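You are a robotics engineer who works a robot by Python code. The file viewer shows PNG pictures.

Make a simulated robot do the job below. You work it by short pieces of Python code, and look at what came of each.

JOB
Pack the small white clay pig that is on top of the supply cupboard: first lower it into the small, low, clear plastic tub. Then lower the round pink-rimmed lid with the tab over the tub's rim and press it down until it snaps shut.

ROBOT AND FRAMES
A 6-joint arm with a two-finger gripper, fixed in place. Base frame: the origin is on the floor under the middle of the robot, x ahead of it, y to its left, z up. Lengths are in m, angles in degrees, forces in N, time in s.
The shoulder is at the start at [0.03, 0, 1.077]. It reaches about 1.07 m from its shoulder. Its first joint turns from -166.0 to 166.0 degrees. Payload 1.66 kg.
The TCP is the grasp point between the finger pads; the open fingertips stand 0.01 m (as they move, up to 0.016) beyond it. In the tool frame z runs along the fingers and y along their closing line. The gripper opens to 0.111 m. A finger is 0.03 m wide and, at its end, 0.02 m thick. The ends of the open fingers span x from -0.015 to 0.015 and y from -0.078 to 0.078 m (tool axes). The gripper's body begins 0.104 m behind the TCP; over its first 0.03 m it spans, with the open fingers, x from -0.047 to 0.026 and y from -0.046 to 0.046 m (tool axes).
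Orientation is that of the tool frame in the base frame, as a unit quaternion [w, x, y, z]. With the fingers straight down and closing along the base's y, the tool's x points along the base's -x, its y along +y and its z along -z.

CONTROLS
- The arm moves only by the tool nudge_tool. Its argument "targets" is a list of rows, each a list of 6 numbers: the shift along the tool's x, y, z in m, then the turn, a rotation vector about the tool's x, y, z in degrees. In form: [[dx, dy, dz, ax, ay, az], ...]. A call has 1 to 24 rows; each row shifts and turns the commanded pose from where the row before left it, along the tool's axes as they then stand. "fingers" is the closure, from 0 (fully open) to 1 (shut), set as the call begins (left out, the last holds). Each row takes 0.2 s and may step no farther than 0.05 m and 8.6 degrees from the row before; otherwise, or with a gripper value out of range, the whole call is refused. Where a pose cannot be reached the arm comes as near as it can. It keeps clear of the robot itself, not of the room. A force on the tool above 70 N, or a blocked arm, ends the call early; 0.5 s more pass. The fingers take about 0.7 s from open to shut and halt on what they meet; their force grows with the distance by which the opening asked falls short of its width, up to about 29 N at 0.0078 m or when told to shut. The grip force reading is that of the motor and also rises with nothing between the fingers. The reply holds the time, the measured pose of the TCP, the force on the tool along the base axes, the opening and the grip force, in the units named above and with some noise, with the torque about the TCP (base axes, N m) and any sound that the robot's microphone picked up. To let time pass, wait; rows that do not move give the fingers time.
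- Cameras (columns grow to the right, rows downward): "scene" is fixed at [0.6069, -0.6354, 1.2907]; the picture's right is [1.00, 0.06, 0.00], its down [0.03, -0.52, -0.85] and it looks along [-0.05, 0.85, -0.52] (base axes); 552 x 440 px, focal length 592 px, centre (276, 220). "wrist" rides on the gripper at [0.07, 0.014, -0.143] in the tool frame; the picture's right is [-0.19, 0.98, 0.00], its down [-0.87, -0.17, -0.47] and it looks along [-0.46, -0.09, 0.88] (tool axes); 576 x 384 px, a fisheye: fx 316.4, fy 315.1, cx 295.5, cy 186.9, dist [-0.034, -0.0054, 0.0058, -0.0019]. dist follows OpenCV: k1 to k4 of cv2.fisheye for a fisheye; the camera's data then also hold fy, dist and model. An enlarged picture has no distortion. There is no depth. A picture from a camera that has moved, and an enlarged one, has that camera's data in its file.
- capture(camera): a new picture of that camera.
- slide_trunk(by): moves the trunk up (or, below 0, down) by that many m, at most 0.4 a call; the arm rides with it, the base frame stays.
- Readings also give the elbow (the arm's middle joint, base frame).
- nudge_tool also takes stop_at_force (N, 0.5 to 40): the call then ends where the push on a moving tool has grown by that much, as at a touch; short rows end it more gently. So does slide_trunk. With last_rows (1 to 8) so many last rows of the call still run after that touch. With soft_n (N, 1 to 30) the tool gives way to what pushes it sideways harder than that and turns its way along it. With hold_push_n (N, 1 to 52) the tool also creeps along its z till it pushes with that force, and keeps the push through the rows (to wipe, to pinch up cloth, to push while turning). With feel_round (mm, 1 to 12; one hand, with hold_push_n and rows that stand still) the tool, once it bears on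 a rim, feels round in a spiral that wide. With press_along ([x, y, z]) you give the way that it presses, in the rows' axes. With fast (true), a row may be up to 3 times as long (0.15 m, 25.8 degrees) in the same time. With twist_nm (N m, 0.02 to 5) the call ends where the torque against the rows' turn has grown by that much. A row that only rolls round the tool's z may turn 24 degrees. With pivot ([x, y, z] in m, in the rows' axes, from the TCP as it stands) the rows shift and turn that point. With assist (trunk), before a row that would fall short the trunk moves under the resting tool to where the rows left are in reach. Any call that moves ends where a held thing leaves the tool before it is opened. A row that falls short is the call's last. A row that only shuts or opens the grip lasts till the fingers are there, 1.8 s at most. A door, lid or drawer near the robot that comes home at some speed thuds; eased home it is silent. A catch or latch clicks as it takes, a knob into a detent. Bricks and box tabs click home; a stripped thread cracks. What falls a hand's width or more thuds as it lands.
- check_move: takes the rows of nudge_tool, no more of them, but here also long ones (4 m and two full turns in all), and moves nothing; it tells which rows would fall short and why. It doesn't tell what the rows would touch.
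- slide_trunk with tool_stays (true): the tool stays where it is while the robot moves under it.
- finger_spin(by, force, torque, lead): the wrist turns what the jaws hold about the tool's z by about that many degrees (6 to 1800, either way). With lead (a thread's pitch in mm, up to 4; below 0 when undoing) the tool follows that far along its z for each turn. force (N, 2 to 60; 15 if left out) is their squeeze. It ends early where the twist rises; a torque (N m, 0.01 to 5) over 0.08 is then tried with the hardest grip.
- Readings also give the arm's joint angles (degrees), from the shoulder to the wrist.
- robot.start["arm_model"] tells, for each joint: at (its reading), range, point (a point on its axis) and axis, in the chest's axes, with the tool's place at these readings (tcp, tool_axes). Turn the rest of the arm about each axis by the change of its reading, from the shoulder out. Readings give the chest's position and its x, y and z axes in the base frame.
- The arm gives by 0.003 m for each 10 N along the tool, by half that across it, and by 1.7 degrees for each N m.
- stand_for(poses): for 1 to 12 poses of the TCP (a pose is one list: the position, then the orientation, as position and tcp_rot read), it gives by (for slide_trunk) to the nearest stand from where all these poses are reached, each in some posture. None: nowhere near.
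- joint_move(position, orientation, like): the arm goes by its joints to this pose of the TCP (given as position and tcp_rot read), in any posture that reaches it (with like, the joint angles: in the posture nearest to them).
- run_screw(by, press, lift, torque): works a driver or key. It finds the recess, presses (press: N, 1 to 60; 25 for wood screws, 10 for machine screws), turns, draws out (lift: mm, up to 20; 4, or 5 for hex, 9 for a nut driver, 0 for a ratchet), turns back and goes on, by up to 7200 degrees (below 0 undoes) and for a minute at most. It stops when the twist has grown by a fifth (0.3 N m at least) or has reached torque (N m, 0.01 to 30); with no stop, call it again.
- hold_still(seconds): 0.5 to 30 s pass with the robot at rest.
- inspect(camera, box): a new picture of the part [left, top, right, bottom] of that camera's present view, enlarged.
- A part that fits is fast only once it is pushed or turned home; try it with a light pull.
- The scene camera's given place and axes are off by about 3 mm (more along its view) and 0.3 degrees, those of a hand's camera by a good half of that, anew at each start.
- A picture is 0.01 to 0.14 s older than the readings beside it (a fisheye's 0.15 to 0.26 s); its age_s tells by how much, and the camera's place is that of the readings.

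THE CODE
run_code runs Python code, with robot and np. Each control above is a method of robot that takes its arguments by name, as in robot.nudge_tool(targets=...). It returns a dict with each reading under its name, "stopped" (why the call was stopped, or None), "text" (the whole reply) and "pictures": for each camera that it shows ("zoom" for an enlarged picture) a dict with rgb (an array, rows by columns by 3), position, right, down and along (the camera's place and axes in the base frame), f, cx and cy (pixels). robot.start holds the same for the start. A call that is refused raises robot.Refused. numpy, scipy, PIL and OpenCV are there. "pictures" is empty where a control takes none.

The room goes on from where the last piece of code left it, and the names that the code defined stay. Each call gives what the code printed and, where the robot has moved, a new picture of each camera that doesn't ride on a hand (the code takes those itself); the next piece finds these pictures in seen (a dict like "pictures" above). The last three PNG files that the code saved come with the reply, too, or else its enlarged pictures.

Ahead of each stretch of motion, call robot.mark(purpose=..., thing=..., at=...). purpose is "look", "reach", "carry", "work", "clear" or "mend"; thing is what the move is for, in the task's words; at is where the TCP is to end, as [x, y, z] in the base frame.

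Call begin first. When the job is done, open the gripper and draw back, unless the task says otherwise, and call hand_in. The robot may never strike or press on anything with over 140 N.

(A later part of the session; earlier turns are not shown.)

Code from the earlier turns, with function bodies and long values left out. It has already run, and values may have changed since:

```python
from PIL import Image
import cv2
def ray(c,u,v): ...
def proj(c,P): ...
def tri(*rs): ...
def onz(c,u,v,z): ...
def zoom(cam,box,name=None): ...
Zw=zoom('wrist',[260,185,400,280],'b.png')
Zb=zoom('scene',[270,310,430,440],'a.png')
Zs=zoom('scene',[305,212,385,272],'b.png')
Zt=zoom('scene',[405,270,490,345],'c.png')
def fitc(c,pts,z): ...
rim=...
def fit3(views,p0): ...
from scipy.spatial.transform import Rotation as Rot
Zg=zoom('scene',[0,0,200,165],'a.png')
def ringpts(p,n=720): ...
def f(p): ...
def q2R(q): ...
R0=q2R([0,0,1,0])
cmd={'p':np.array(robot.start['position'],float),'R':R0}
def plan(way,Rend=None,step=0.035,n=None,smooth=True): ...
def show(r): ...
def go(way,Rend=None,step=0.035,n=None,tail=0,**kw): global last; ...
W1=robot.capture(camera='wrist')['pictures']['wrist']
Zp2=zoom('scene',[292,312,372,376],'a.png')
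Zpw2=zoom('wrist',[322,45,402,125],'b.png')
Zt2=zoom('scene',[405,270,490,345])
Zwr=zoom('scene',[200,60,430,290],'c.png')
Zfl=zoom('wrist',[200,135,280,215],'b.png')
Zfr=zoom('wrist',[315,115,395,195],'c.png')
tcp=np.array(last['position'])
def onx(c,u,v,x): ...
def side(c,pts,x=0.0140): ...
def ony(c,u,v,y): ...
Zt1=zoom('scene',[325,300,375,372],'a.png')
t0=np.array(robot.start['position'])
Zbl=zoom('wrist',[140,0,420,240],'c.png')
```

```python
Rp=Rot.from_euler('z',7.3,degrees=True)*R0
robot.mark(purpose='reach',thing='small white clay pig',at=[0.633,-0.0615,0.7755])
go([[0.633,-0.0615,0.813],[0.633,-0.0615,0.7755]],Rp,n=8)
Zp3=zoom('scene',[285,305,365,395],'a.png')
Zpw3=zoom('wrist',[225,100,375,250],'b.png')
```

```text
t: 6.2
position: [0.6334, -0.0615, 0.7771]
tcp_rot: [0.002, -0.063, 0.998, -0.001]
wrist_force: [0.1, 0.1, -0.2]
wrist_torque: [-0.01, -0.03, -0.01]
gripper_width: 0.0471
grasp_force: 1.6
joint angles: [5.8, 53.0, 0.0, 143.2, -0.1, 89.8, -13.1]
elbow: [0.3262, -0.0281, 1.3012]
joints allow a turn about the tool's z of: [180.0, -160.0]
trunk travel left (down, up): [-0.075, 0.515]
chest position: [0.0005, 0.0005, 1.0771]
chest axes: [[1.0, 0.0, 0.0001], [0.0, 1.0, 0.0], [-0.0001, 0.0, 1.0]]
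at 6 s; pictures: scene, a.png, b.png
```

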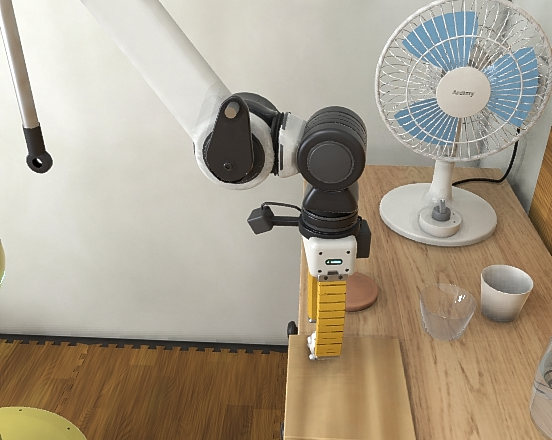

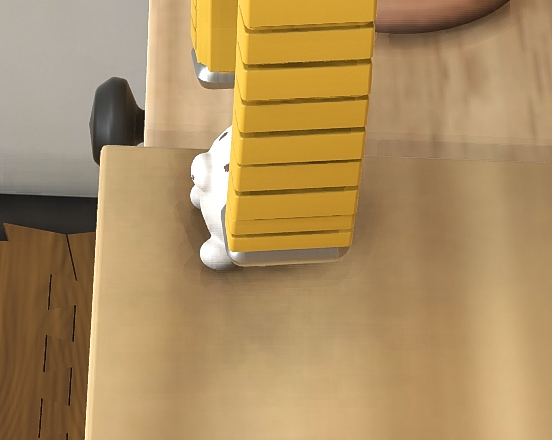

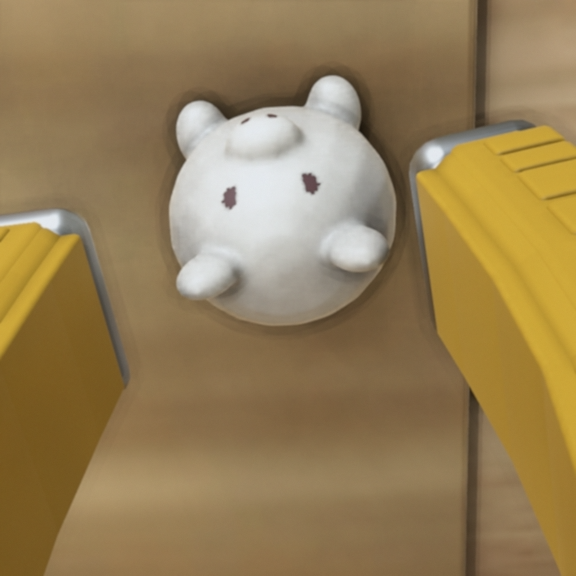

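```python
tcp=np.array(last['position']);Rt=q2R(last['tcp_rot'])
def tool(P): return Rt.inv().apply(P-tcp)
for n,a,b,c in [('near ear',(216,172),(185,388),(195,279)),('far ear',(197,84),(448,305),(368,247)),('near eye',(161,187),(218,265),(230,197)),('far eye',(152,144),(335,226),(311,183)),('near foot',(143,310),(128,220),(200,126))]:
    P,e=tri(ray(Zp2,*a),ray(Zpw3,*c));P2,e2=tri(ray(Zpw2,*b),ray(Zpw3,*c))
    print(n,P,np.round(e,4),tool(P),'| ww',P2,np.round(e2,4))
Zq=zoom('scene',[300,305,340,337],'a.png')
Zqw=zoom('wrist',[322,120,382,180],'b.png')
P,e=tri(ray(Zp3,205,72),ray(Zpw3,418,172));print('pad corner far',P,e,tool(P))
P,e=tri(ray(Zp3,207,84),ray(Zpw3,425,145));print('cap corner far',P,e,tool(P))
P,e=tri(ray(Zp3,228,250),ray(Zpw3,-75,240));print('near outer (rough)',P,e,tool(P))
```

```text
near ear [ 0.6308 -0.0702  0.774 ] [0.0009 0.0009] [ 0.0037 -0.0083  0.0031] | ww [ 0.6366 -0.0715  0.7603] [0.0004 0.0004]
far ear [ 0.6274 -0.0461  0.7739] [0.0009 0.0009] [0.004  0.0161 0.0032] | ww [ 0.6328 -0.0449  0.7616] [0.001 0.001]
near eye [ 0.6216 -0.0651  0.7655] [0.0002 0.0002] [ 0.0122 -0.002   0.0115] | ww [ 0.6263 -0.0657  0.7532] [0.0003 0.0003]
far eye [ 0.6199 -0.0536  0.7658] [0.0001 0.0001] [0.0124 0.0096 0.0113] | ww [ 0.6249 -0.0533  0.7531] [0.0002 0.0002]
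near foot [ 0.6192 -0.0706  0.7396] [0.0001 0.0001] [ 0.0154 -0.0071  0.0375] | ww [ 0.6239 -0.0715  0.7255] [0.0005 0.0005]
pad corner far [ 0.6151 -0.0398  0.7761] [np.float64(0.00014314018643023268), np.float64(0.00014314018643019028)] [0.0154 0.0238 0.0009]
cap corner far [ 0.6149 -0.0378  0.7695] [np.float64(0.0009108624279257705), np.float64(0.0009108624279258234)] [0.0154 0.0259 0.0075]
near outer (rough) [ 0.6213 -0.1059  0.7757] [np.float64(0.0003238716620262197), np.float64(0.00032387166202632253)] [ 0.0176 -0.0425  0.0014]
at 6 s; pictures: a.png, b.png
```

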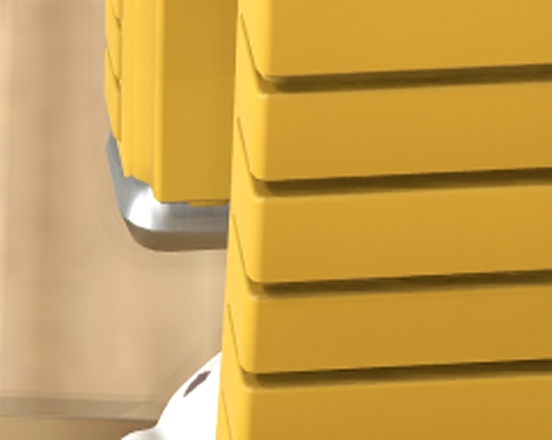

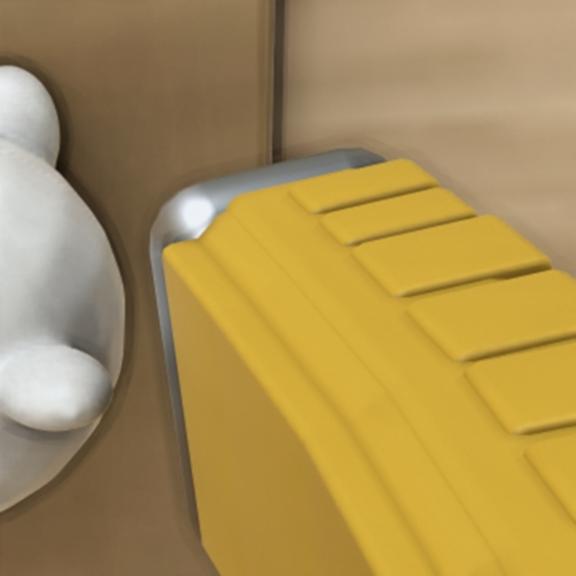

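```python
for i in range(3):
    c=robot.capture(camera='wrist');w=c['pictures']['wrist'];print(c['text'],w['position'],w['along'],w['right'])
print(Zpw3['position'],Zpw3['along'],Zpw3['right'])
print(W1['position'],W1['along'],Zpw2['position'])
Zpw4=zoom('wrist',[225,100,375,250],'b.png')
Zp4=zoom('scene',[285,305,365,395],'a.png')
Zbl2=zoom('wrist',[60,0,420,300],'c.png')
print(Zpw4['f'],Zpw4['cx'],Zpw4['cy'],Zpw3['f'],Zpw3['cx'],Zpw3['cy'])
```

```text
taken [ 0.5616 -0.0556  0.9186] [ 0.4733 -0.0307 -0.8804] [ 0.0633  0.998  -0.0008]
taken [ 0.5616 -0.0556  0.9186] [ 0.4733 -0.0307 -0.8804] [ 0.0633  0.998  -0.0008]
taken [ 0.5616 -0.0556  0.9186] [ 0.4733 -0.0307 -0.8804] [ 0.0633  0.998  -0.0008]
[ 0.5616 -0.0556  0.9186] [ 0.4733 -0.0307 -0.8804] [ 0.0633  0.998  -0.0008]
[ 0.5909 -0.0976  0.9588] [ 0.4641 -0.0897 -0.8812] [ 0.5909 -0.0976  0.9588]
1154.2 269.7 335.5 1154.2 269.7 335.5
at 6 s; pictures: b.png, a.png, c.png
```

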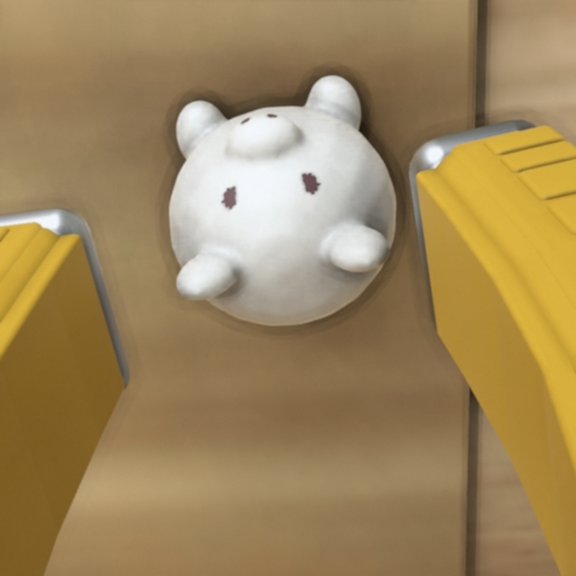

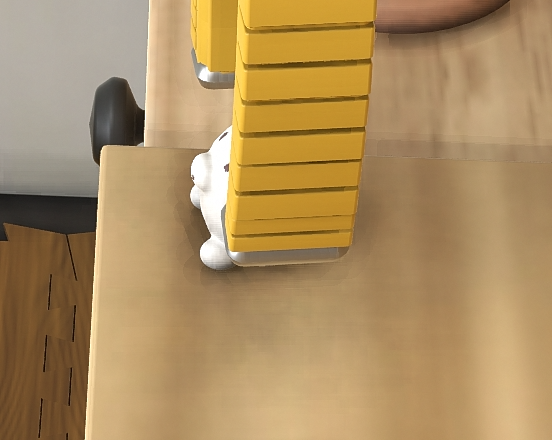

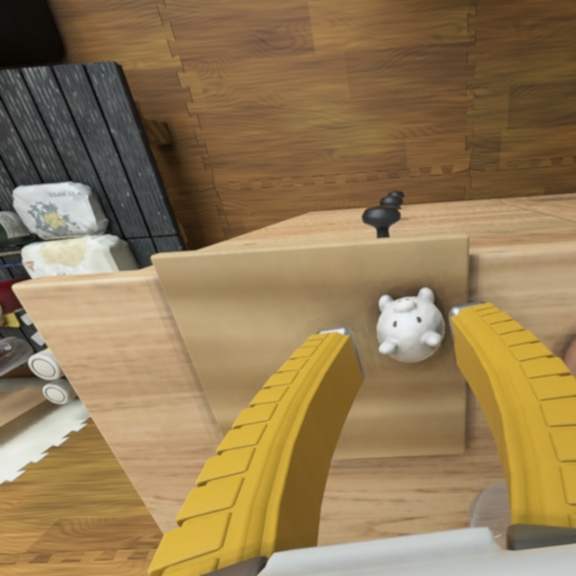

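```python
cs={'FR':[(Zw,(401,135)),(Zbl,(509,121)),(Zbl2,(468,237)),(Zb,(71,85))],
    'FL':[(Zw,(49,198)),(Zbl,(93,213)),(Zbl2,(152,255))],
    'BR':[(Zw,(428,382)),(Zbl2,(465,452)),(Zb,(439,99))]}
for k,v in cs.items():
    print(k,[onz(c,*p,.734) for c,p in v],tri(*[ray(c,*p) for c,p in v]))
for z in (.734,.728):
  print(z,np.linalg.norm(onz(Zbl,509,121,z)-onz(Zbl,93,213,z)),np.linalg.norm(onz(Zbl2,468,237,z)-onz(Zbl2,152,255,z)),np.linalg.norm(onz(Zw,401,135,z)-onz(Zw,49,198,z)))
```

```text
FR [array([ 0.5842, -0.0276,  0.734 ]), array([ 0.5901, -0.0273,  0.734 ]), array([ 0.5892, -0.0264,  0.734 ]), array([ 0.5873, -0.0248,  0.734 ])] (array([ 0.5882, -0.0263,  0.7327]), [np.float64(0.002878151602912987), np.float64(0.002015249277042724), np.float64(0.0012257168274282183), np.float64(0.002177898363298748)])
FL [array([ 0.5868, -0.1934,  0.734 ]), array([ 0.5902, -0.1936,  0.734 ]), array([ 0.5877, -0.1899,  0.734 ])] (array([ 0.5896, -0.1948,  0.7287]), [np.float64(0.0005399458539152525), np.float64(0.0011083257606275786), np.float64(0.0012883507795224142)])
BR [array([ 0.7334, -0.0274,  0.734 ]), array([ 0.7327, -0.0256,  0.734 ]), array([ 0.735 , -0.0238,  0.734 ])] (array([ 0.7336, -0.0261,  0.7345]), [np.float64(0.0014007467031339504), np.float64(0.0011570774606216997), np.float64(0.001636664262112378)])
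0.734 0.16622926951158026 0.16353297958783727 0.1658831161605606
0.728 0.1706659937868003 0.16884824436317325 0.16794292306652783
at 6 s; pictures: none, as the robot has not moved
```

```python
tgt=cmd['p']+cmd['R'].apply([0.001,0.003,0.0045])
robot.mark(purpose='reach',thing='small white clay pig',at=[float(x) for x in tgt])
go([tgt],n=2)
last=robot.nudge_tool(targets=[[0]*6]*3,fingers=0.77);print(last['text'])
Zpw5=zoom('wrist',[225,100,375,250],'b.png')
Zp5=zoom('scene',[285,305,365,395],'a.png')
```

```text
t: 7.0
position: [0.6317, -0.0585, 0.7719]
tcp_rot: [0.002, -0.063, 0.998, -0.001]
wrist_force: [-0.4, 0.8, 0.1]
wrist_torque: [0.0, -0.03, 0.04]
gripper_width: 0.0471
grasp_force: 1.5
joint angles: [5.5, 53.4, 0.0, 143.8, -0.1, 89.8, -12.8]
elbow: [0.3278, -0.0318, 1.3015]
joints allow a turn about the tool's z of: [180.0, -160.0]
trunk travel left (down, up): [-0.075, 0.515]
chest position: [0.0006, 0.0005, 1.0771]
chest axes: [[1.0, 0.0, 0.0], [0.0, 1.0, 0.0], [0.0, 0.0, 1.0]]
t: 8.1
position: [0.6317, -0.0585, 0.7719]
tcp_rot: [0.002, -0.063, 0.998, -0.001]
wrist_force: [0.4, 0.7, 0.0]
mean force: [-0.03, -0.21, -0.02]
wrist_torque: [0.02, -0.04, 0.03]
gripper_width: 0.026
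grasp_force: 2.3
joint angles: [5.5, 53.4, 0.0, 143.8, -0.1, 89.8, -12.8]
elbow: [0.3278, -0.0318, 1.3015]
joints allow a turn about the tool's z of: [180.0, -160.0]
trunk travel left (down, up): [-0.075, 0.515]
chest position: [0.0006, 0.0005, 1.0771]
chest axes: [[1.0, 0.0, 0.0], [0.0, 1.0, 0.0], [0.0, 0.0, 1.0]]
at 8 s; pictures: scene, b.png, a.png
```

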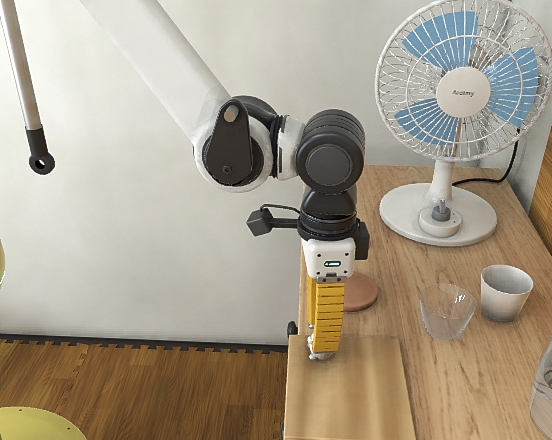

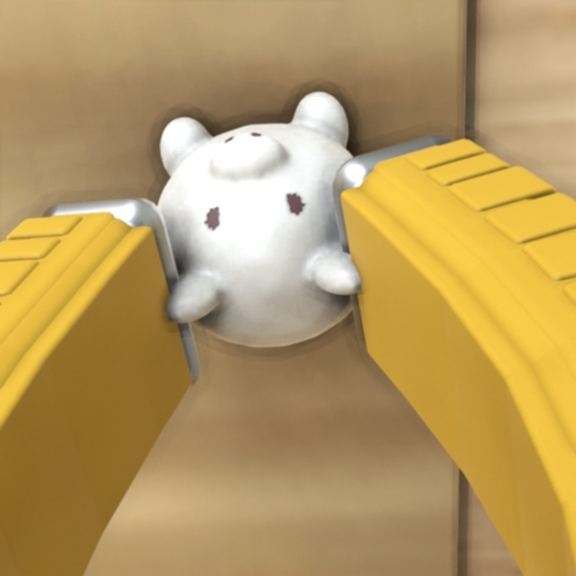

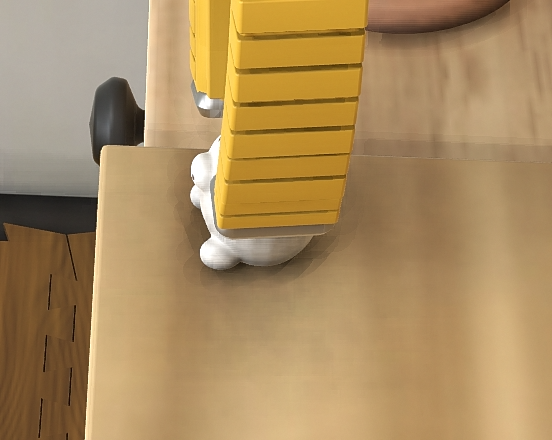

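```python
last=robot.nudge_tool(targets=[[0]*6]*2,fingers=0.805);print(last['text'])
Zpw6=zoom('wrist',[225,100,375,250],'b.png')
Zp6=zoom('scene',[285,305,365,395],'a.png')
```

```text
t: 9.1
position: [0.6317, -0.0585, 0.7719]
tcp_rot: [0.002, -0.063, 0.998, -0.001]
wrist_force: [0.4, 0.2, 1.2]
mean force: [0.1, 0.13, 0.16]
wrist_torque: [0.03, 0.0, -0.03]
gripper_width: 0.0233
grasp_force: 3.3
joint angles: [5.5, 53.4, 0.0, 143.8, -0.1, 89.8, -12.8]
elbow: [0.3278, -0.0318, 1.3015]
joints allow a turn about the tool's z of: [180.0, -160.0]
trunk travel left (down, up): [-0.075, 0.515]
chest position: [0.0006, 0.0005, 1.0771]
chest axes: [[1.0, 0.0, 0.0], [0.0, 1.0, 0.0], [0.0, 0.0, 1.0]]
at 9 s; pictures: scene, b.png, a.png
```

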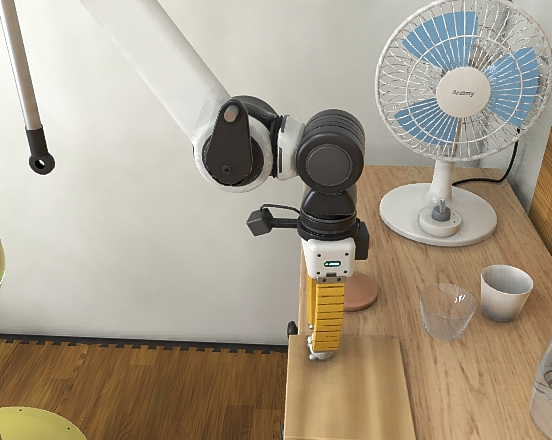

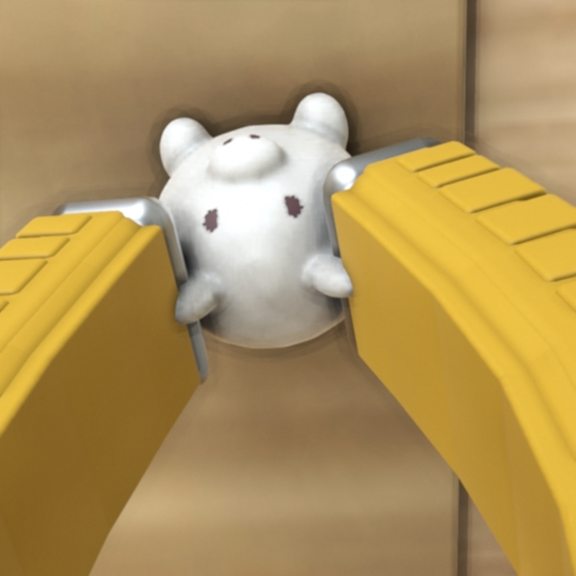

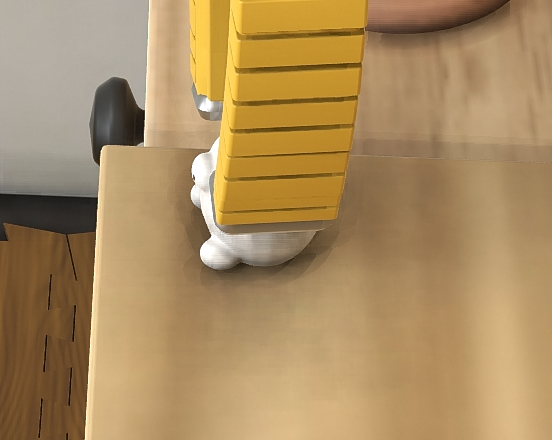

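```python
last=robot.nudge_tool(targets=[[0]*6]*2,fingers=0.84);print(last['text'])
Zpw7=zoom('wrist',[225,100,375,250],'b.png')
Zp7=zoom('scene',[285,305,365,395],'a.png')
```

```text
t: 10.1
position: [0.6316, -0.0585, 0.7721]
tcp_rot: [0.002, -0.063, 0.998, -0.001]
wrist_force: [-0.9, 0.5, 0.0]
mean force: [0.0, 0.25, 0.35]
wrist_torque: [0.0, 0.01, -0.01]
gripper_width: 0.0213
grasp_force: 10.0
joint angles: [5.5, 53.3, 0.0, 143.8, -0.1, 89.8, -12.8]
elbow: [0.3278, -0.0318, 1.3015]
joints allow a turn about the tool's z of: [180.0, -160.0]
trunk travel left (down, up): [-0.075, 0.515]
chest position: [0.0006, 0.0005, 1.0771]
chest axes: [[1.0, 0.0, 0.0], [0.0, 1.0, 0.0], [0.0, 0.0, 1.0]]
at 10 s; pictures: scene, b.png, a.png
```

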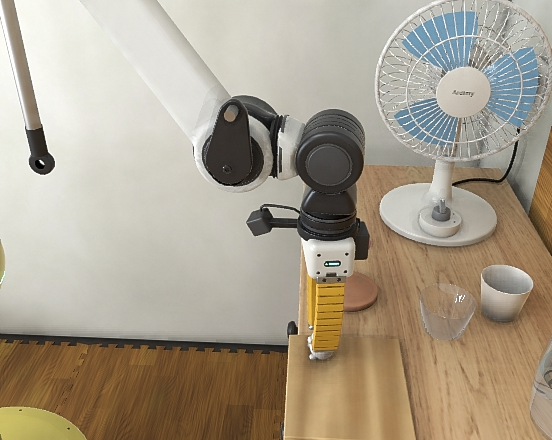

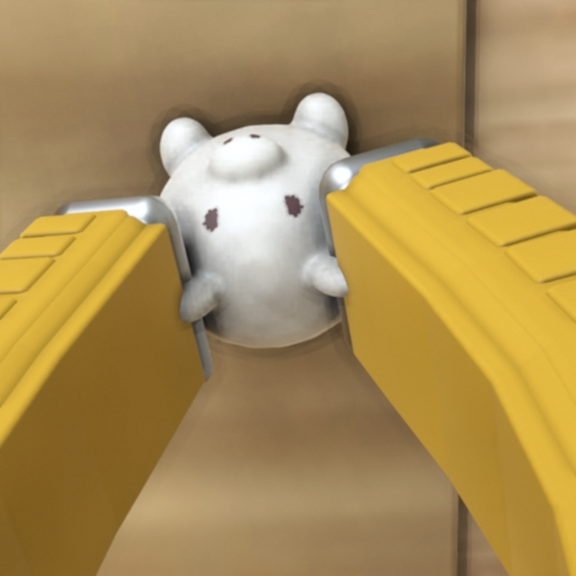

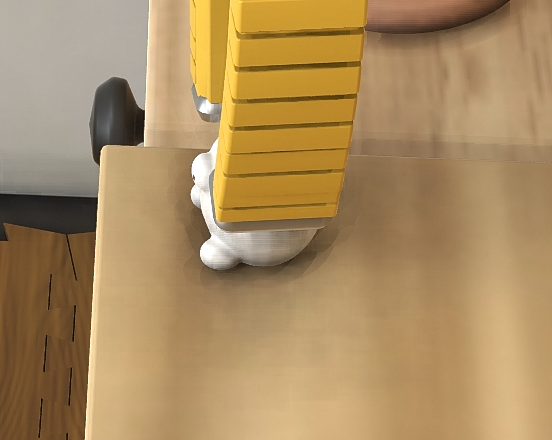

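```python
robot.mark(purpose='carry',thing='small white clay pig',at=[0.800,0.011,0.787])
go([cmd['p']+[0,0,0.015]],n=4)
Zpw8=zoom('wrist',[225,100,375,250],'b.png')
Zp8=zoom('scene',[285,305,365,395],'a.png')
```

```text
t: 11.3
position: [0.6309, -0.0595, 0.7878]
tcp_rot: [0.002, -0.063, 0.998, -0.001]
wrist_force: [0.6, -0.2, -0.6]
wrist_torque: [0.04, 0.02, 0.03]
gripper_width: 0.0213
grasp_force: 10.8
joint angles: [5.5, 51.4, 0.0, 142.4, -0.1, 89.8, -12.8]
elbow: [0.3224, -0.0275, 1.3084]
joints allow a turn about the tool's z of: [180.0, -160.0]
trunk travel left (down, up): [-0.075, 0.515]
chest position: [0.0006, 0.0005, 1.0771]
chest axes: [[1.0, 0.0, 0.0], [0.0, 1.0, 0.0], [0.0, 0.0, 1.0]]
at 11 s; pictures: scene, b.png, a.png
```

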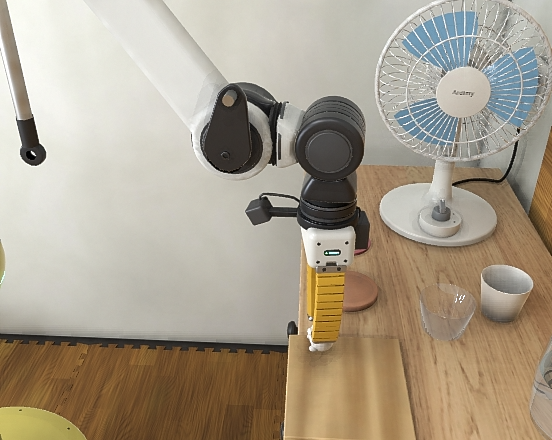

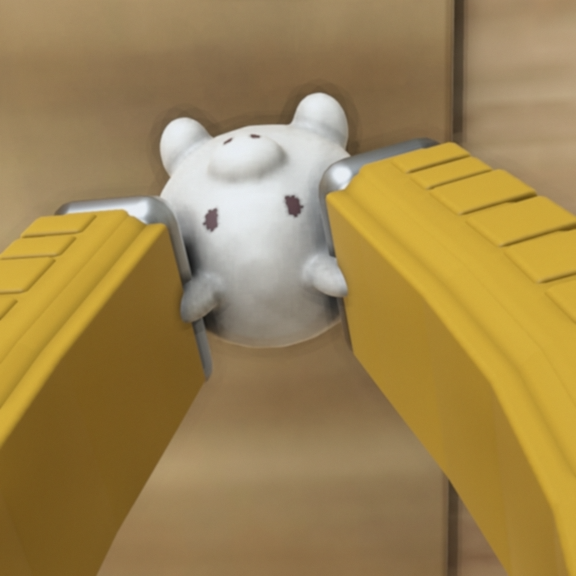

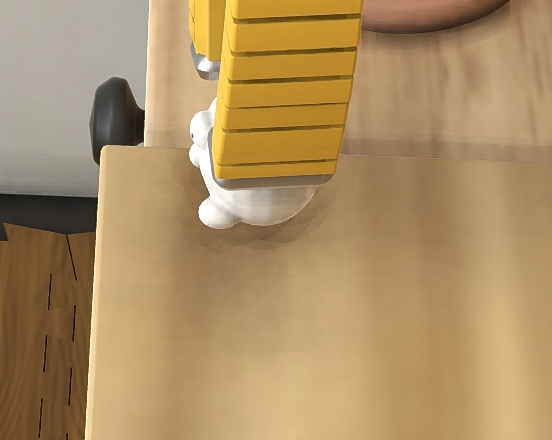

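```python
way=[[0.645,-0.053,0.85],[0.785,0.005,0.855],[0.801,0.011,0.826]]
rows,pts,_=plan(way,R0,step=0.03)
print(len(rows),robot.check_move(targets=rows+[[0,0,0.05,0,0,0]])['text'])
go(way,R0,step=0.03)
Zt3=zoom('scene',[405,250,495,345],'a.png')
Zt3w=zoom('wrist',[190,50,410,270],'b.png')
W3=robot.capture(camera='wrist')['pictures']['wrist'];Image.fromarray(W3['rgb']).save('c.png')
```

```text
12 every row is in reach
t: 14.2
position: [0.8007, 0.0112, 0.827]
tcp_rot: [0.002, -0.003, 1.0, 0.001]
wrist_force: [-0.5, 0.4, 0.3]
wrist_torque: [-0.01, -0.01, 0.0]
gripper_width: 0.0203
grasp_force: 10.5
joint angles: [-0.8, 69.3, 0.0, 112.6, 0.1, 89.8, 0.5]
elbow: [0.378, 0.0032, 1.2088]
joints allow a turn about the tool's z of: [170.0, -170.0]
trunk travel left (down, up): [-0.075, 0.515]
chest position: [0.0006, 0.0005, 1.0771]
chest axes: [[1.0, 0.0, 0.0], [0.0, 1.0, 0.0], [0.0, 0.0, 1.0]]
at 14 s; pictures: scene, a.png, b.png, c.png
```

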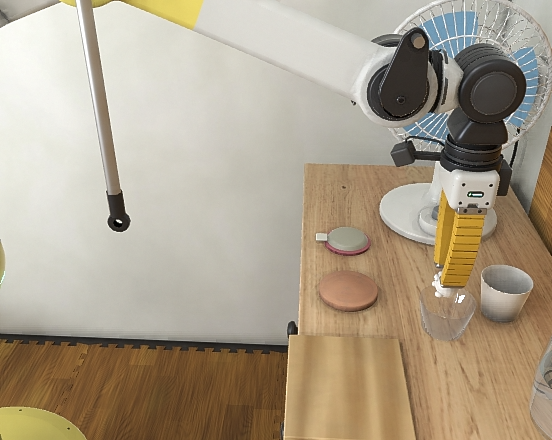

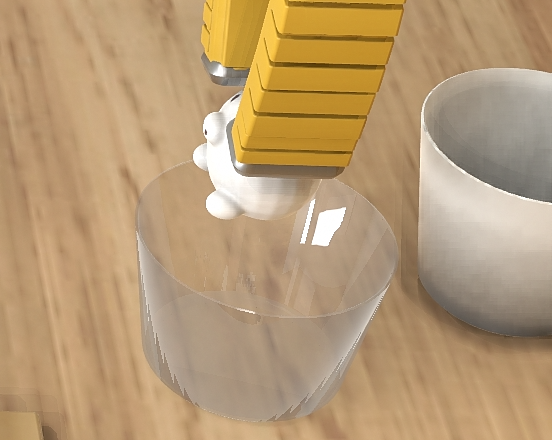

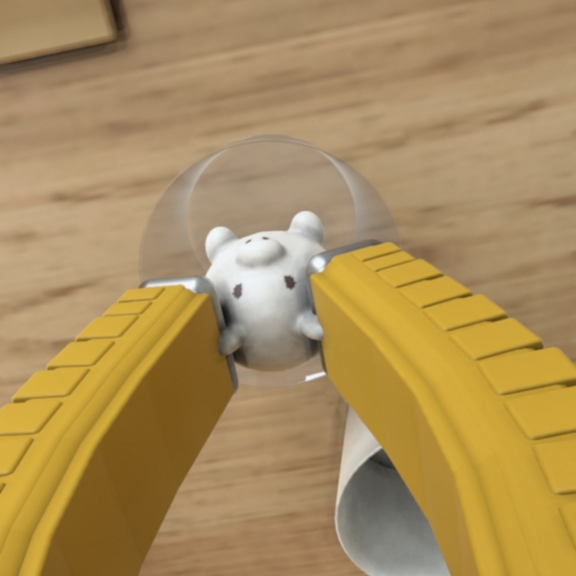

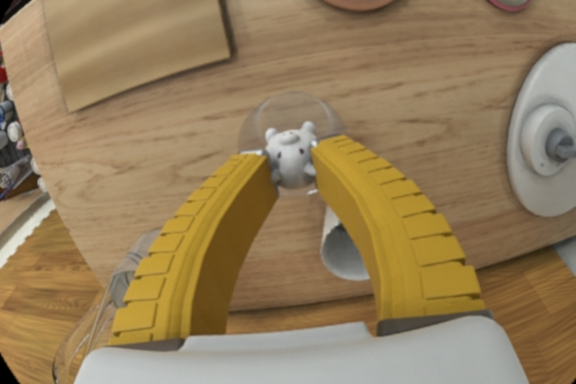

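```python
tcp=np.array(last['position']);Rt=q2R(last['tcp_rot'])
rimw3=[(139,270),(145,228),(165,188),(200,155),(235,139),(270,135),(320,146),(360,175),(388,212),(398,245),(245,384),(280,387),(315,378)]
print('both',fit3([(Zt,rim),(Zt3w,rimw3)],[.8,.01,.777,.037]))
for z in (.772,.775,.778): print(z,fitc(Zt3w,rimw3,z),fitc(Zt,rim,z))
P,e=tri(ray(Zt3,218,66),ray(Zt3w,311,277));print('pad corner far',P,e,tool(P))
P,e=tri(ray(Zt3,221,201),ray(Zt3w,220,243));print('near foot',P,e,tool(P))
P,e=tri(ray(Zt3,203,155),ray(Zt3w,306,225));print('far foot',P,e,tool(P))
P,e=tri(ray(Zt3,237,162),ray(Zt3w,125,290));print('near outer yellow',P,e,tool(P))
Zfl=zoom('wrist',[220,130,300,210],'b.png')
Zfr=zoom('wrist',[290,115,370,195],'c.png')
Zfs=zoom('scene',[425,255,480,300],'a.png')
```

```text
both (array([0.8023, 0.0095, 0.7777, 0.037 ]), np.float64(0.0015593343044220595))
0.772 (array([0.8054, 0.009 , 0.0377]), np.float64(0.0006922414344797401)) (array([0.8032, 0.0167, 0.0379]), np.float64(0.0005098750478645178))
0.775 (array([0.8043, 0.0093, 0.0371]), np.float64(0.0006817210483950759)) (array([0.8021, 0.013 , 0.0377]), np.float64(0.0005069260885602334))
0.778 (array([0.8031, 0.0095, 0.0365]), np.float64(0.0006712006623522046)) (array([0.801 , 0.0092, 0.0375]), np.float64(0.0005039771293080461))
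pad corner far [0.7841 0.0218 0.8293] [np.float64(0.0020624596486097228), np.float64(0.0020624596486096196)] [ 0.0166  0.0107 -0.0023]
near foot [0.7851 0.0006 0.7964] [np.float64(0.0011759169821289191), np.float64(0.0011759169821288573)] [ 0.0158 -0.0106  0.0305]
far foot [0.784  0.0222 0.7965] [np.float64(0.0016632863818301885), np.float64(0.0016632863818301382)] [0.0168 0.011  0.0304]
near outer yellow [ 0.7825 -0.0177  0.8245] [np.float64(0.0011935662132775272), np.float64(0.001193566213277579)] [ 0.0184 -0.0288  0.0024]
at 14 s; pictures: b.png, c.png, a.png
```

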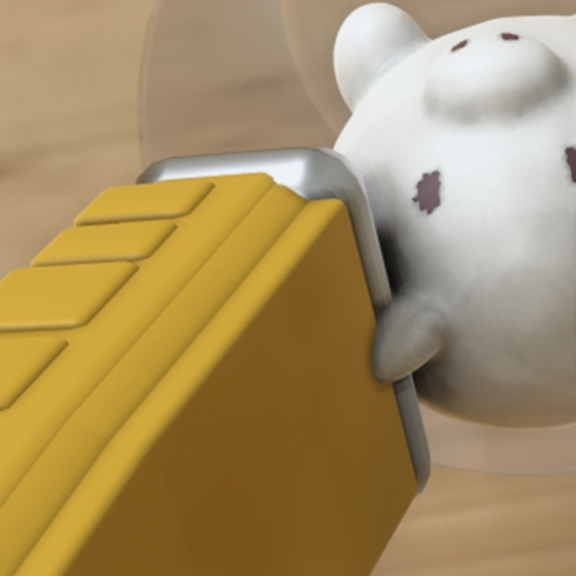

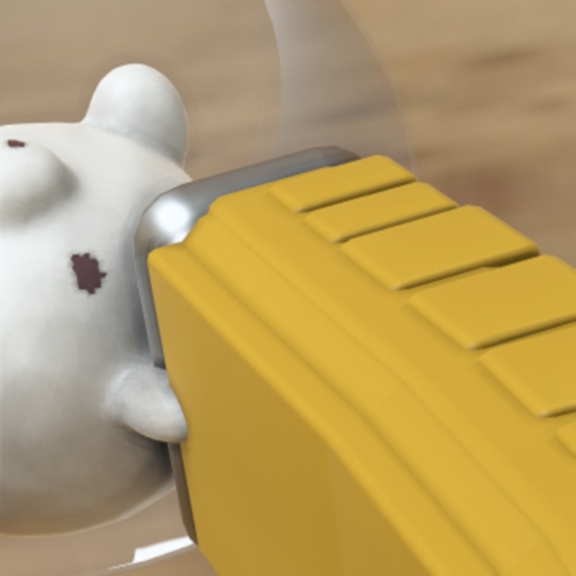

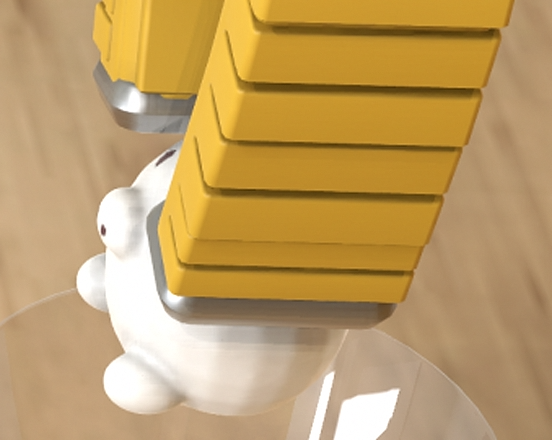

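```python
robot.mark(purpose='carry',thing='small white clay pig',at=[0.805,0.009,0.788])
go([[0.805,0.009,0.815],[0.805,0.009,0.788]],n=7,stop_at_force=3)
Zt4=zoom('scene',[405,265,495,345],'a.png')
Zt4w=zoom('wrist',[190,50,410,270],'b.png')
```

```text
t: 16.2
position: [0.8063, 0.0086, 0.7884]
tcp_rot: [0.002, -0.003, 1.0, 0.001]
wrist_force: [0.4, -0.4, 0.6]
wrist_torque: [-0.01, -0.02, 0.0]
gripper_width: 0.0203
grasp_force: 10.3
joint angles: [-0.6, 73.9, 0.0, 114.4, 0.1, 89.8, 0.3]
elbow: [0.3906, 0.004, 1.1794]
joints allow a turn about the tool's z of: [170.0, -170.0]
trunk travel left (down, up): [-0.075, 0.515]
chest position: [0.0007, 0.0005, 1.0771]
chest axes: [[1.0, 0.0, -0.0001], [0.0, 1.0, 0.0], [0.0001, 0.0, 1.0]]
at 16 s; pictures: scene, a.png, b.png
```

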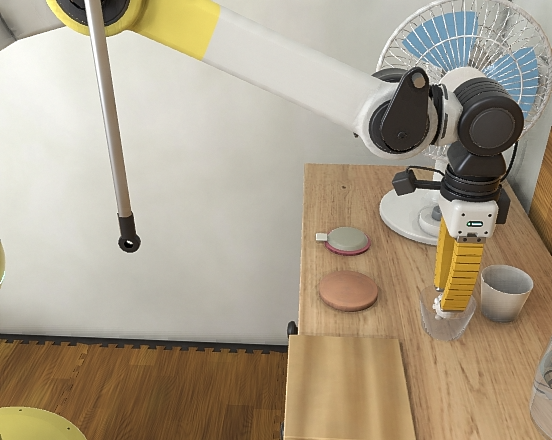

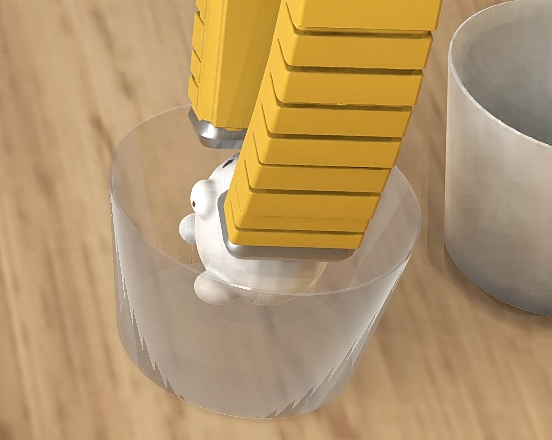

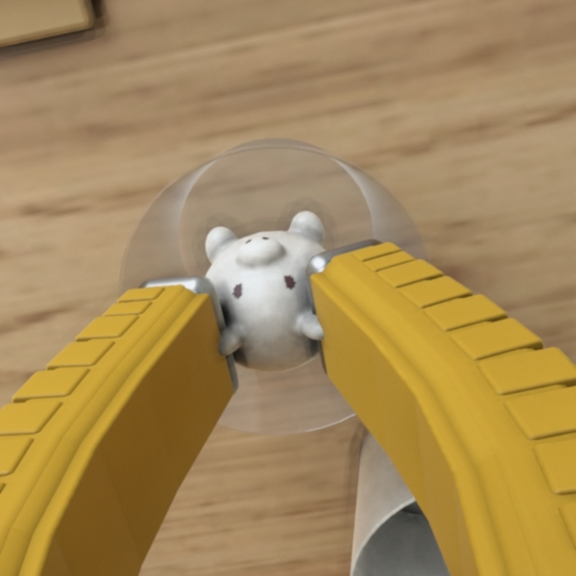

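```python
rimw4=[(119,290),(128,240),(152,200),(190,167),(235,146),(275,139),(325,150),(370,175),(405,212),(425,255),(220,428),(275,434),(320,430),(355,416)]
for z in (.770,.772,.775,.778): print(z,fitc(Zt4w,rimw4,z),fitc(Zt3w,rimw3,z))
print('ww',fit3([(Zt4w,rimw4),(Zt3w,rimw3)],[.8,.01,.777,.037]))
robot.mark(purpose='clear',thing='small white clay pig',at=[0.805,0.009,0.788])
last=robot.nudge_tool(targets=[[0]*6]*3,fingers=0.73);print(last['text'])
Zt5=zoom('scene',[405,265,495,345],'a.png')
Zt5w=zoom('wrist',[190,50,410,270],'b.png')
```

```text
0.77 (array([0.8061, 0.0073, 0.0381]), np.float64(0.0010464787022571448)) (array([0.8062, 0.0089, 0.038 ]), np.float64(0.0006992550250897039))
0.772 (array([0.8052, 0.0074, 0.0377]), np.float64(0.0010336542088361586)) (array([0.8054, 0.009 , 0.0377]), np.float64(0.0006922414344797401))
0.775 (array([0.8039, 0.0077, 0.037 ]), np.float64(0.001014417468758133)) (array([0.8043, 0.0093, 0.0371]), np.float64(0.0006817210483950759))
0.778 (array([0.8026, 0.0079, 0.0363]), np.float64(0.0009951807286739667)) (array([0.8031, 0.0095, 0.0365]), np.float64(0.0006712006623522046))
ww (array([0.8053, 0.0082, 0.7721, 0.0377]), np.float64(0.0013974144160791846))
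t: 17.3
position: [0.8063, 0.0086, 0.7882]
tcp_rot: [0.002, 0.001, 1.0, 0.0]
wrist_force: [0.2, 0.0, -0.3]
mean force: [0.18, -0.16, -0.09]
wrist_torque: [0.01, 0.0, -0.02]
gripper_width: 0.03
grasp_force: 2.3
joint angles: [-0.6, 74.0, 0.0, 114.3, 0.1, 89.8, 0.8]
elbow: [0.3906, 0.004, 1.1794]
joints allow a turn about the tool's z of: [170.0, -170.0]
trunk travel left (down, up): [-0.075, 0.515]
chest position: [0.0006, 0.0005, 1.0771]
chest axes: [[1.0, 0.0, 0.0], [0.0, 1.0, 0.0], [0.0, 0.0, 1.0]]
at 17 s; pictures: scene, a.png, b.png
```

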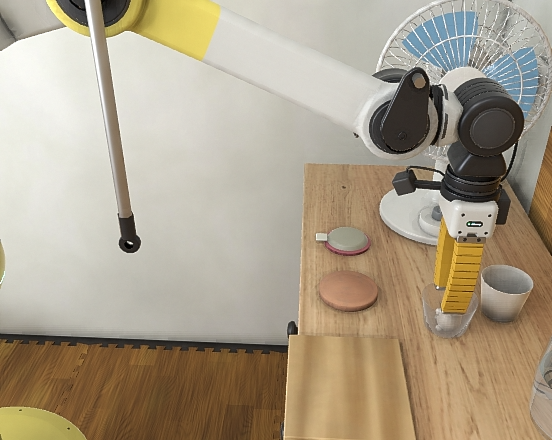

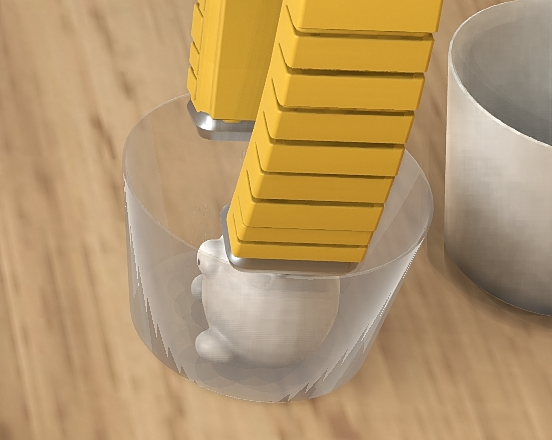

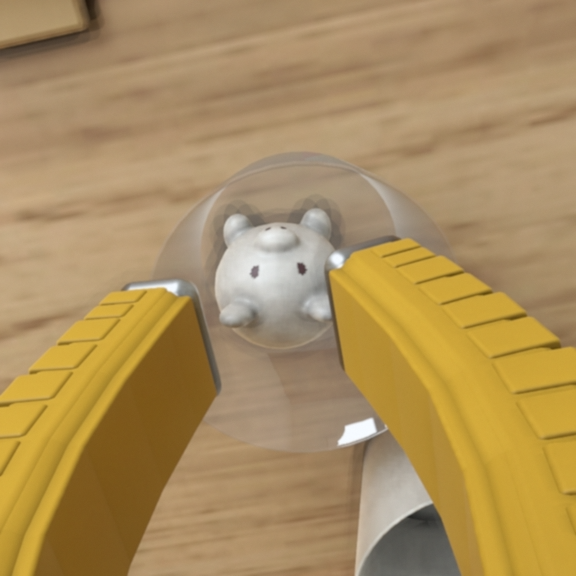

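```python
Zwr2=zoom('scene',[350,40,552,240],'a.png')
def cylpts(c,ax,r,l0,l1):
    ax=np.array(ax,float);a=np.cross(ax,[0,0,1.]);a/=np.linalg.norm(a);b=np.cross(ax,a)
    t=np.linspace(0,2*np.pi,80);C=r*(np.outer(np.cos(t),a)+np.outer(np.sin(t),b))
    return [c+C+l*ax for l in (l0,l1)]
def overlay(Z,curves,name):
    im=Z['rgb'].copy()
    for Q in curves:
        uv=proj(Z,Q);cv2.polylines(im,[np.round(uv).astype(np.int32)],False,(255,0,0),1)
    Image.fromarray(im).save(name)
az=np.radians(-10)
overlay(Zwr,cylpts(np.array([0.6597-.002,-0.1119,0.8153+.25+.005]),[-np.sin(az),np.cos(az),0],.037,-.04,.04),'b.png')
az=np.radians(.6)
overlay(Zwr2,cylpts(np.array([0.8063-.002,0.0086,0.7882+.25+.005]),[-np.sin(az),np.cos(az),0],.037,-.04,.04),'a.png')
Zfan2=zoom('wrist',[456,20,576,230],'c.png')
```

```text
at 17 s; pictures: b.png, a.png, c.png
```

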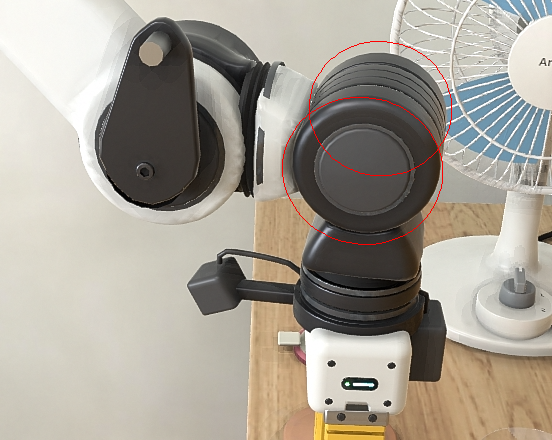

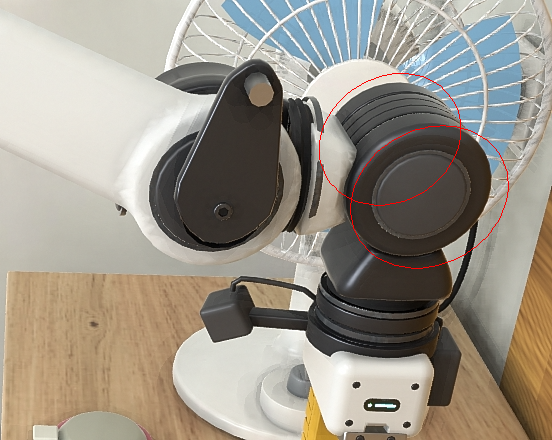

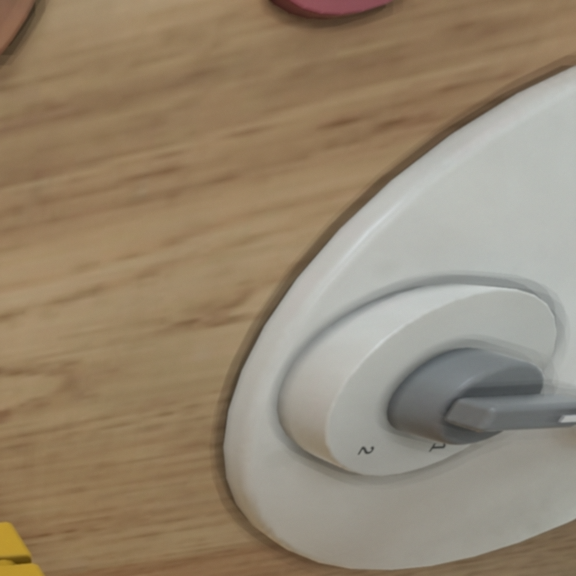

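```python
Rl=Rot.from_euler('z',19,degrees=True)*Rot.from_euler('y',-6,degrees=True)*R0
print(Rl.as_matrix())
assert Rl.as_matrix()[0,2]>0   # fingers point forward, wrist leans toward the robot
robot.mark(purpose='clear',thing='small white clay pig',at=[0.805,0.009,0.808])
go([cmd['p']+[0,0,0.02]],n=2)
way=[[0.79,0.02,0.835],[0.685,0.15,0.83],[0.678,0.214,0.785]]
rows,pts,_=plan(way,Rl)
ck=robot.check_move(targets=rows)['text'];print(len(rows),ck)
assert 'every row' in ck
robot.mark(purpose='reach',thing='round pink-rimmed lid with the tab',at=[0.681,0.217,0.74])
go(way,Rl,fingers=0.17)
Zl1=zoom('scene',[300,185,400,275],'a.png')
Zl1w=zoom('wrist',[170,20,430,280],'b.png')
Zt6=zoom('scene',[405,270,490,345],'c.png')
```

```text
[[-0.9403 -0.3256  0.0988]
 [-0.3238  0.9455  0.034 ]
 [-0.1045  0.     -0.9945]]
t: 18.2
position: [0.8045, 0.0091, 0.8068]
tcp_rot: [0.002, 0.001, 1.0, 0.0]
wrist_force: [-0.9, 0.9, -0.5]
wrist_torque: [-0.03, 0.01, 0.0]
gripper_width: 0.03
grasp_force: 1.7
joint angles: [-0.7, 72.0, 0.0, 113.1, 0.1, 89.8, 0.9]
elbow: [0.3843, 0.0032, 1.1904]
joints allow a turn about the tool's z of: [170.0, -170.0]
trunk travel left (down, up): [-0.075, 0.515]
chest position: [0.0007, 0.0005, 1.0771]
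chest axes: [[1.0, 0.0, -0.0001], [0.0, 1.0, 0.0], [0.0001, 0.0, 1.0]]
12 every row is in reach
t: 21.1
position: [0.6783, 0.2147, 0.7859]
tcp_rot: [0.052, -0.163, 0.985, 0.008]
wrist_force: [-0.8, -1.1, 0.7]
wrist_torque: [0.0, 0.02, 0.01]
gripper_width: 0.0921
grasp_force: 1.1
joint angles: [-18.3, 57.1, 0.0, 135.5, 0.1, 84.0, -0.6]
elbow: [0.3275, 0.0997, 1.2773]
joints allow a turn about the tool's z of: [170.0, -170.0]
trunk travel left (down, up): [-0.075, 0.515]
chest position: [0.0007, 0.0006, 1.0771]
chest axes: [[1.0, 0.0, -0.0002], [0.0, 1.0, -0.0001], [0.0002, 0.0001, 1.0]]
at 21 s; pictures: scene, a.png, b.png, c.png
```

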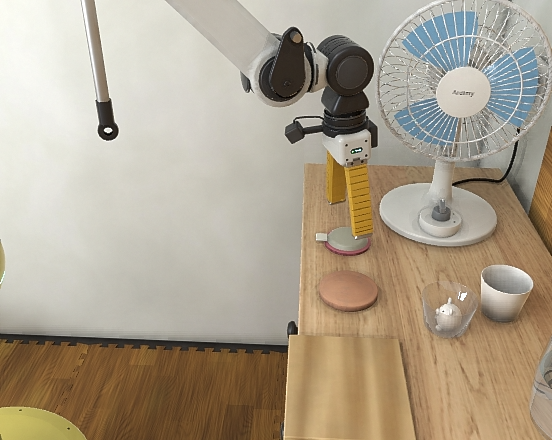

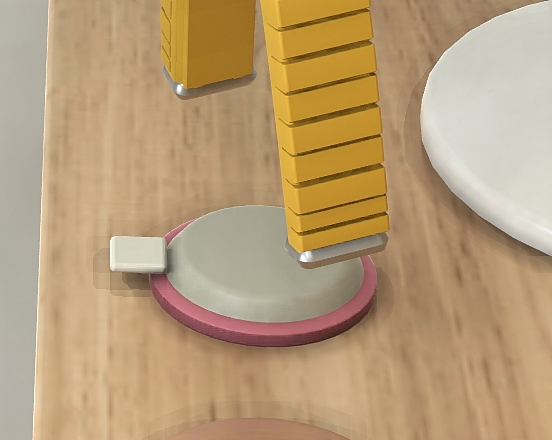

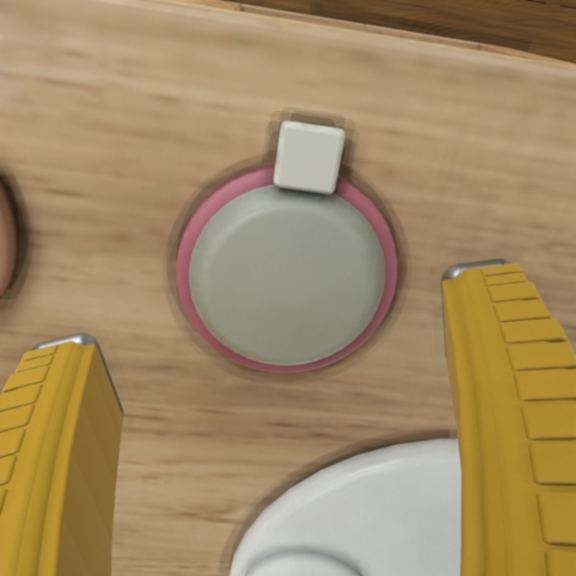

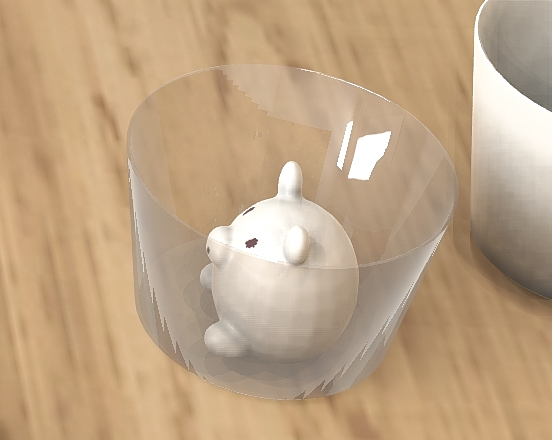

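```python
tcp=np.array(last['position']);Rt=q2R(last['tcp_rot'])
from scipy import ndimage as ndi
def pinkmask(Z):
    a=Z['rgb'].astype(float);a=ndi.gaussian_filter(a,(1,1,0))
    return (a[...,0]>1.35*a[...,1])&(a[...,2]>0.98*a[...,1])&(a[...,0]>50)
def pinkhull(Z):
    m=pinkmask(Z);lab,n=ndi.label(m);sz=ndi.sum(m,lab,range(1,n+1))
    m=np.isin(lab,[i+1 for i,s in enumerate(sz) if s>60])
    pts=np.argwhere(m)[:,::-1].astype(np.int32)
    return cv2.convexHull(pts)[:,0].astype(float)
H=pinkhull(Zl1w)
for z in (.726,.729,.732): print(z,fitc(Zl1w,H,z))
for n,a,b in [('tab1',(79,160),(345,129)),('tab2',(78,203),(282,122)),('tab3',(153,162),(334,193)),('tab4',(153,205),(274,185))]:
    print(n,tri(ray(Zs,*a),ray(Zl1w,*b)))
P,e=tri(ray(Zl1,176,82),ray(Zl1w,443,281));print('pad corner far',P,e,tool(P))
P,e=tri(ray(Zl1,301,252),ray(Zl1w,25,352));print('near outer yellow',P,e,tool(P))
rim6=[(127,140),(143,101),(183,75),(228,65),(298,69),(363,89),(423,128),(457,185),(445,230),(398,261),(343,268),(268,259),(203,236),(148,194)]
overlay(Zt6,[np.c_[np.array([onz(Zt6,u,v,.7777) for u,v in rim6+rim6[:1]])]],'a.png')
print('tub new',fitc(Zt6,rim6,.7777),'old',fitc(Zt,rim,.7777))
Zl1z=zoom('scene',[335,232,380,262],'b.png')
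```

```text
0.726 (array([0.6801, 0.2206, 0.0402]), np.float64(0.00030282878953334647))
0.729 (array([0.6788, 0.2203, 0.0396]), np.float64(0.00029821484152890015))
0.732 (array([0.6775, 0.2199, 0.039 ]), np.float64(0.00029360089351403856))
tab1 (array([0.6239, 0.2291, 0.7389]), [np.float64(0.0008375852311359715), np.float64(0.0008375852311358909)])
tab2 (array([0.6242, 0.2103, 0.7384]), [np.float64(0.00127066903405064), np.float64(0.0012706690340505992)])
tab3 (array([0.6426, 0.2295, 0.739 ]), [np.float64(0.0010788851577159852), np.float64(0.0010788851577159361)])
tab4 (array([0.6425, 0.2104, 0.7387]), [np.float64(0.0012613283781195384), np.float64(0.0012613283781198138)])
pad corner far [0.6454 0.252  0.7902] [np.float64(0.002054532380631629), np.float64(0.0020545323806319482)] [ 0.0186  0.0459 -0.0063]
near outer yellow [0.6826 0.1473 0.7878] [np.float64(0.0007400814000465506), np.float64(0.0007400814000465165)] [ 0.0174 -0.0652 -0.0036]
tub new (array([0.8051, 0.0156, 0.0375]), np.float64(0.0007384674114316037)) old (array([0.8011, 0.0096, 0.0375]), np.float64(0.0005042720252435365))
at 21 s; pictures: a.png, b.png
```

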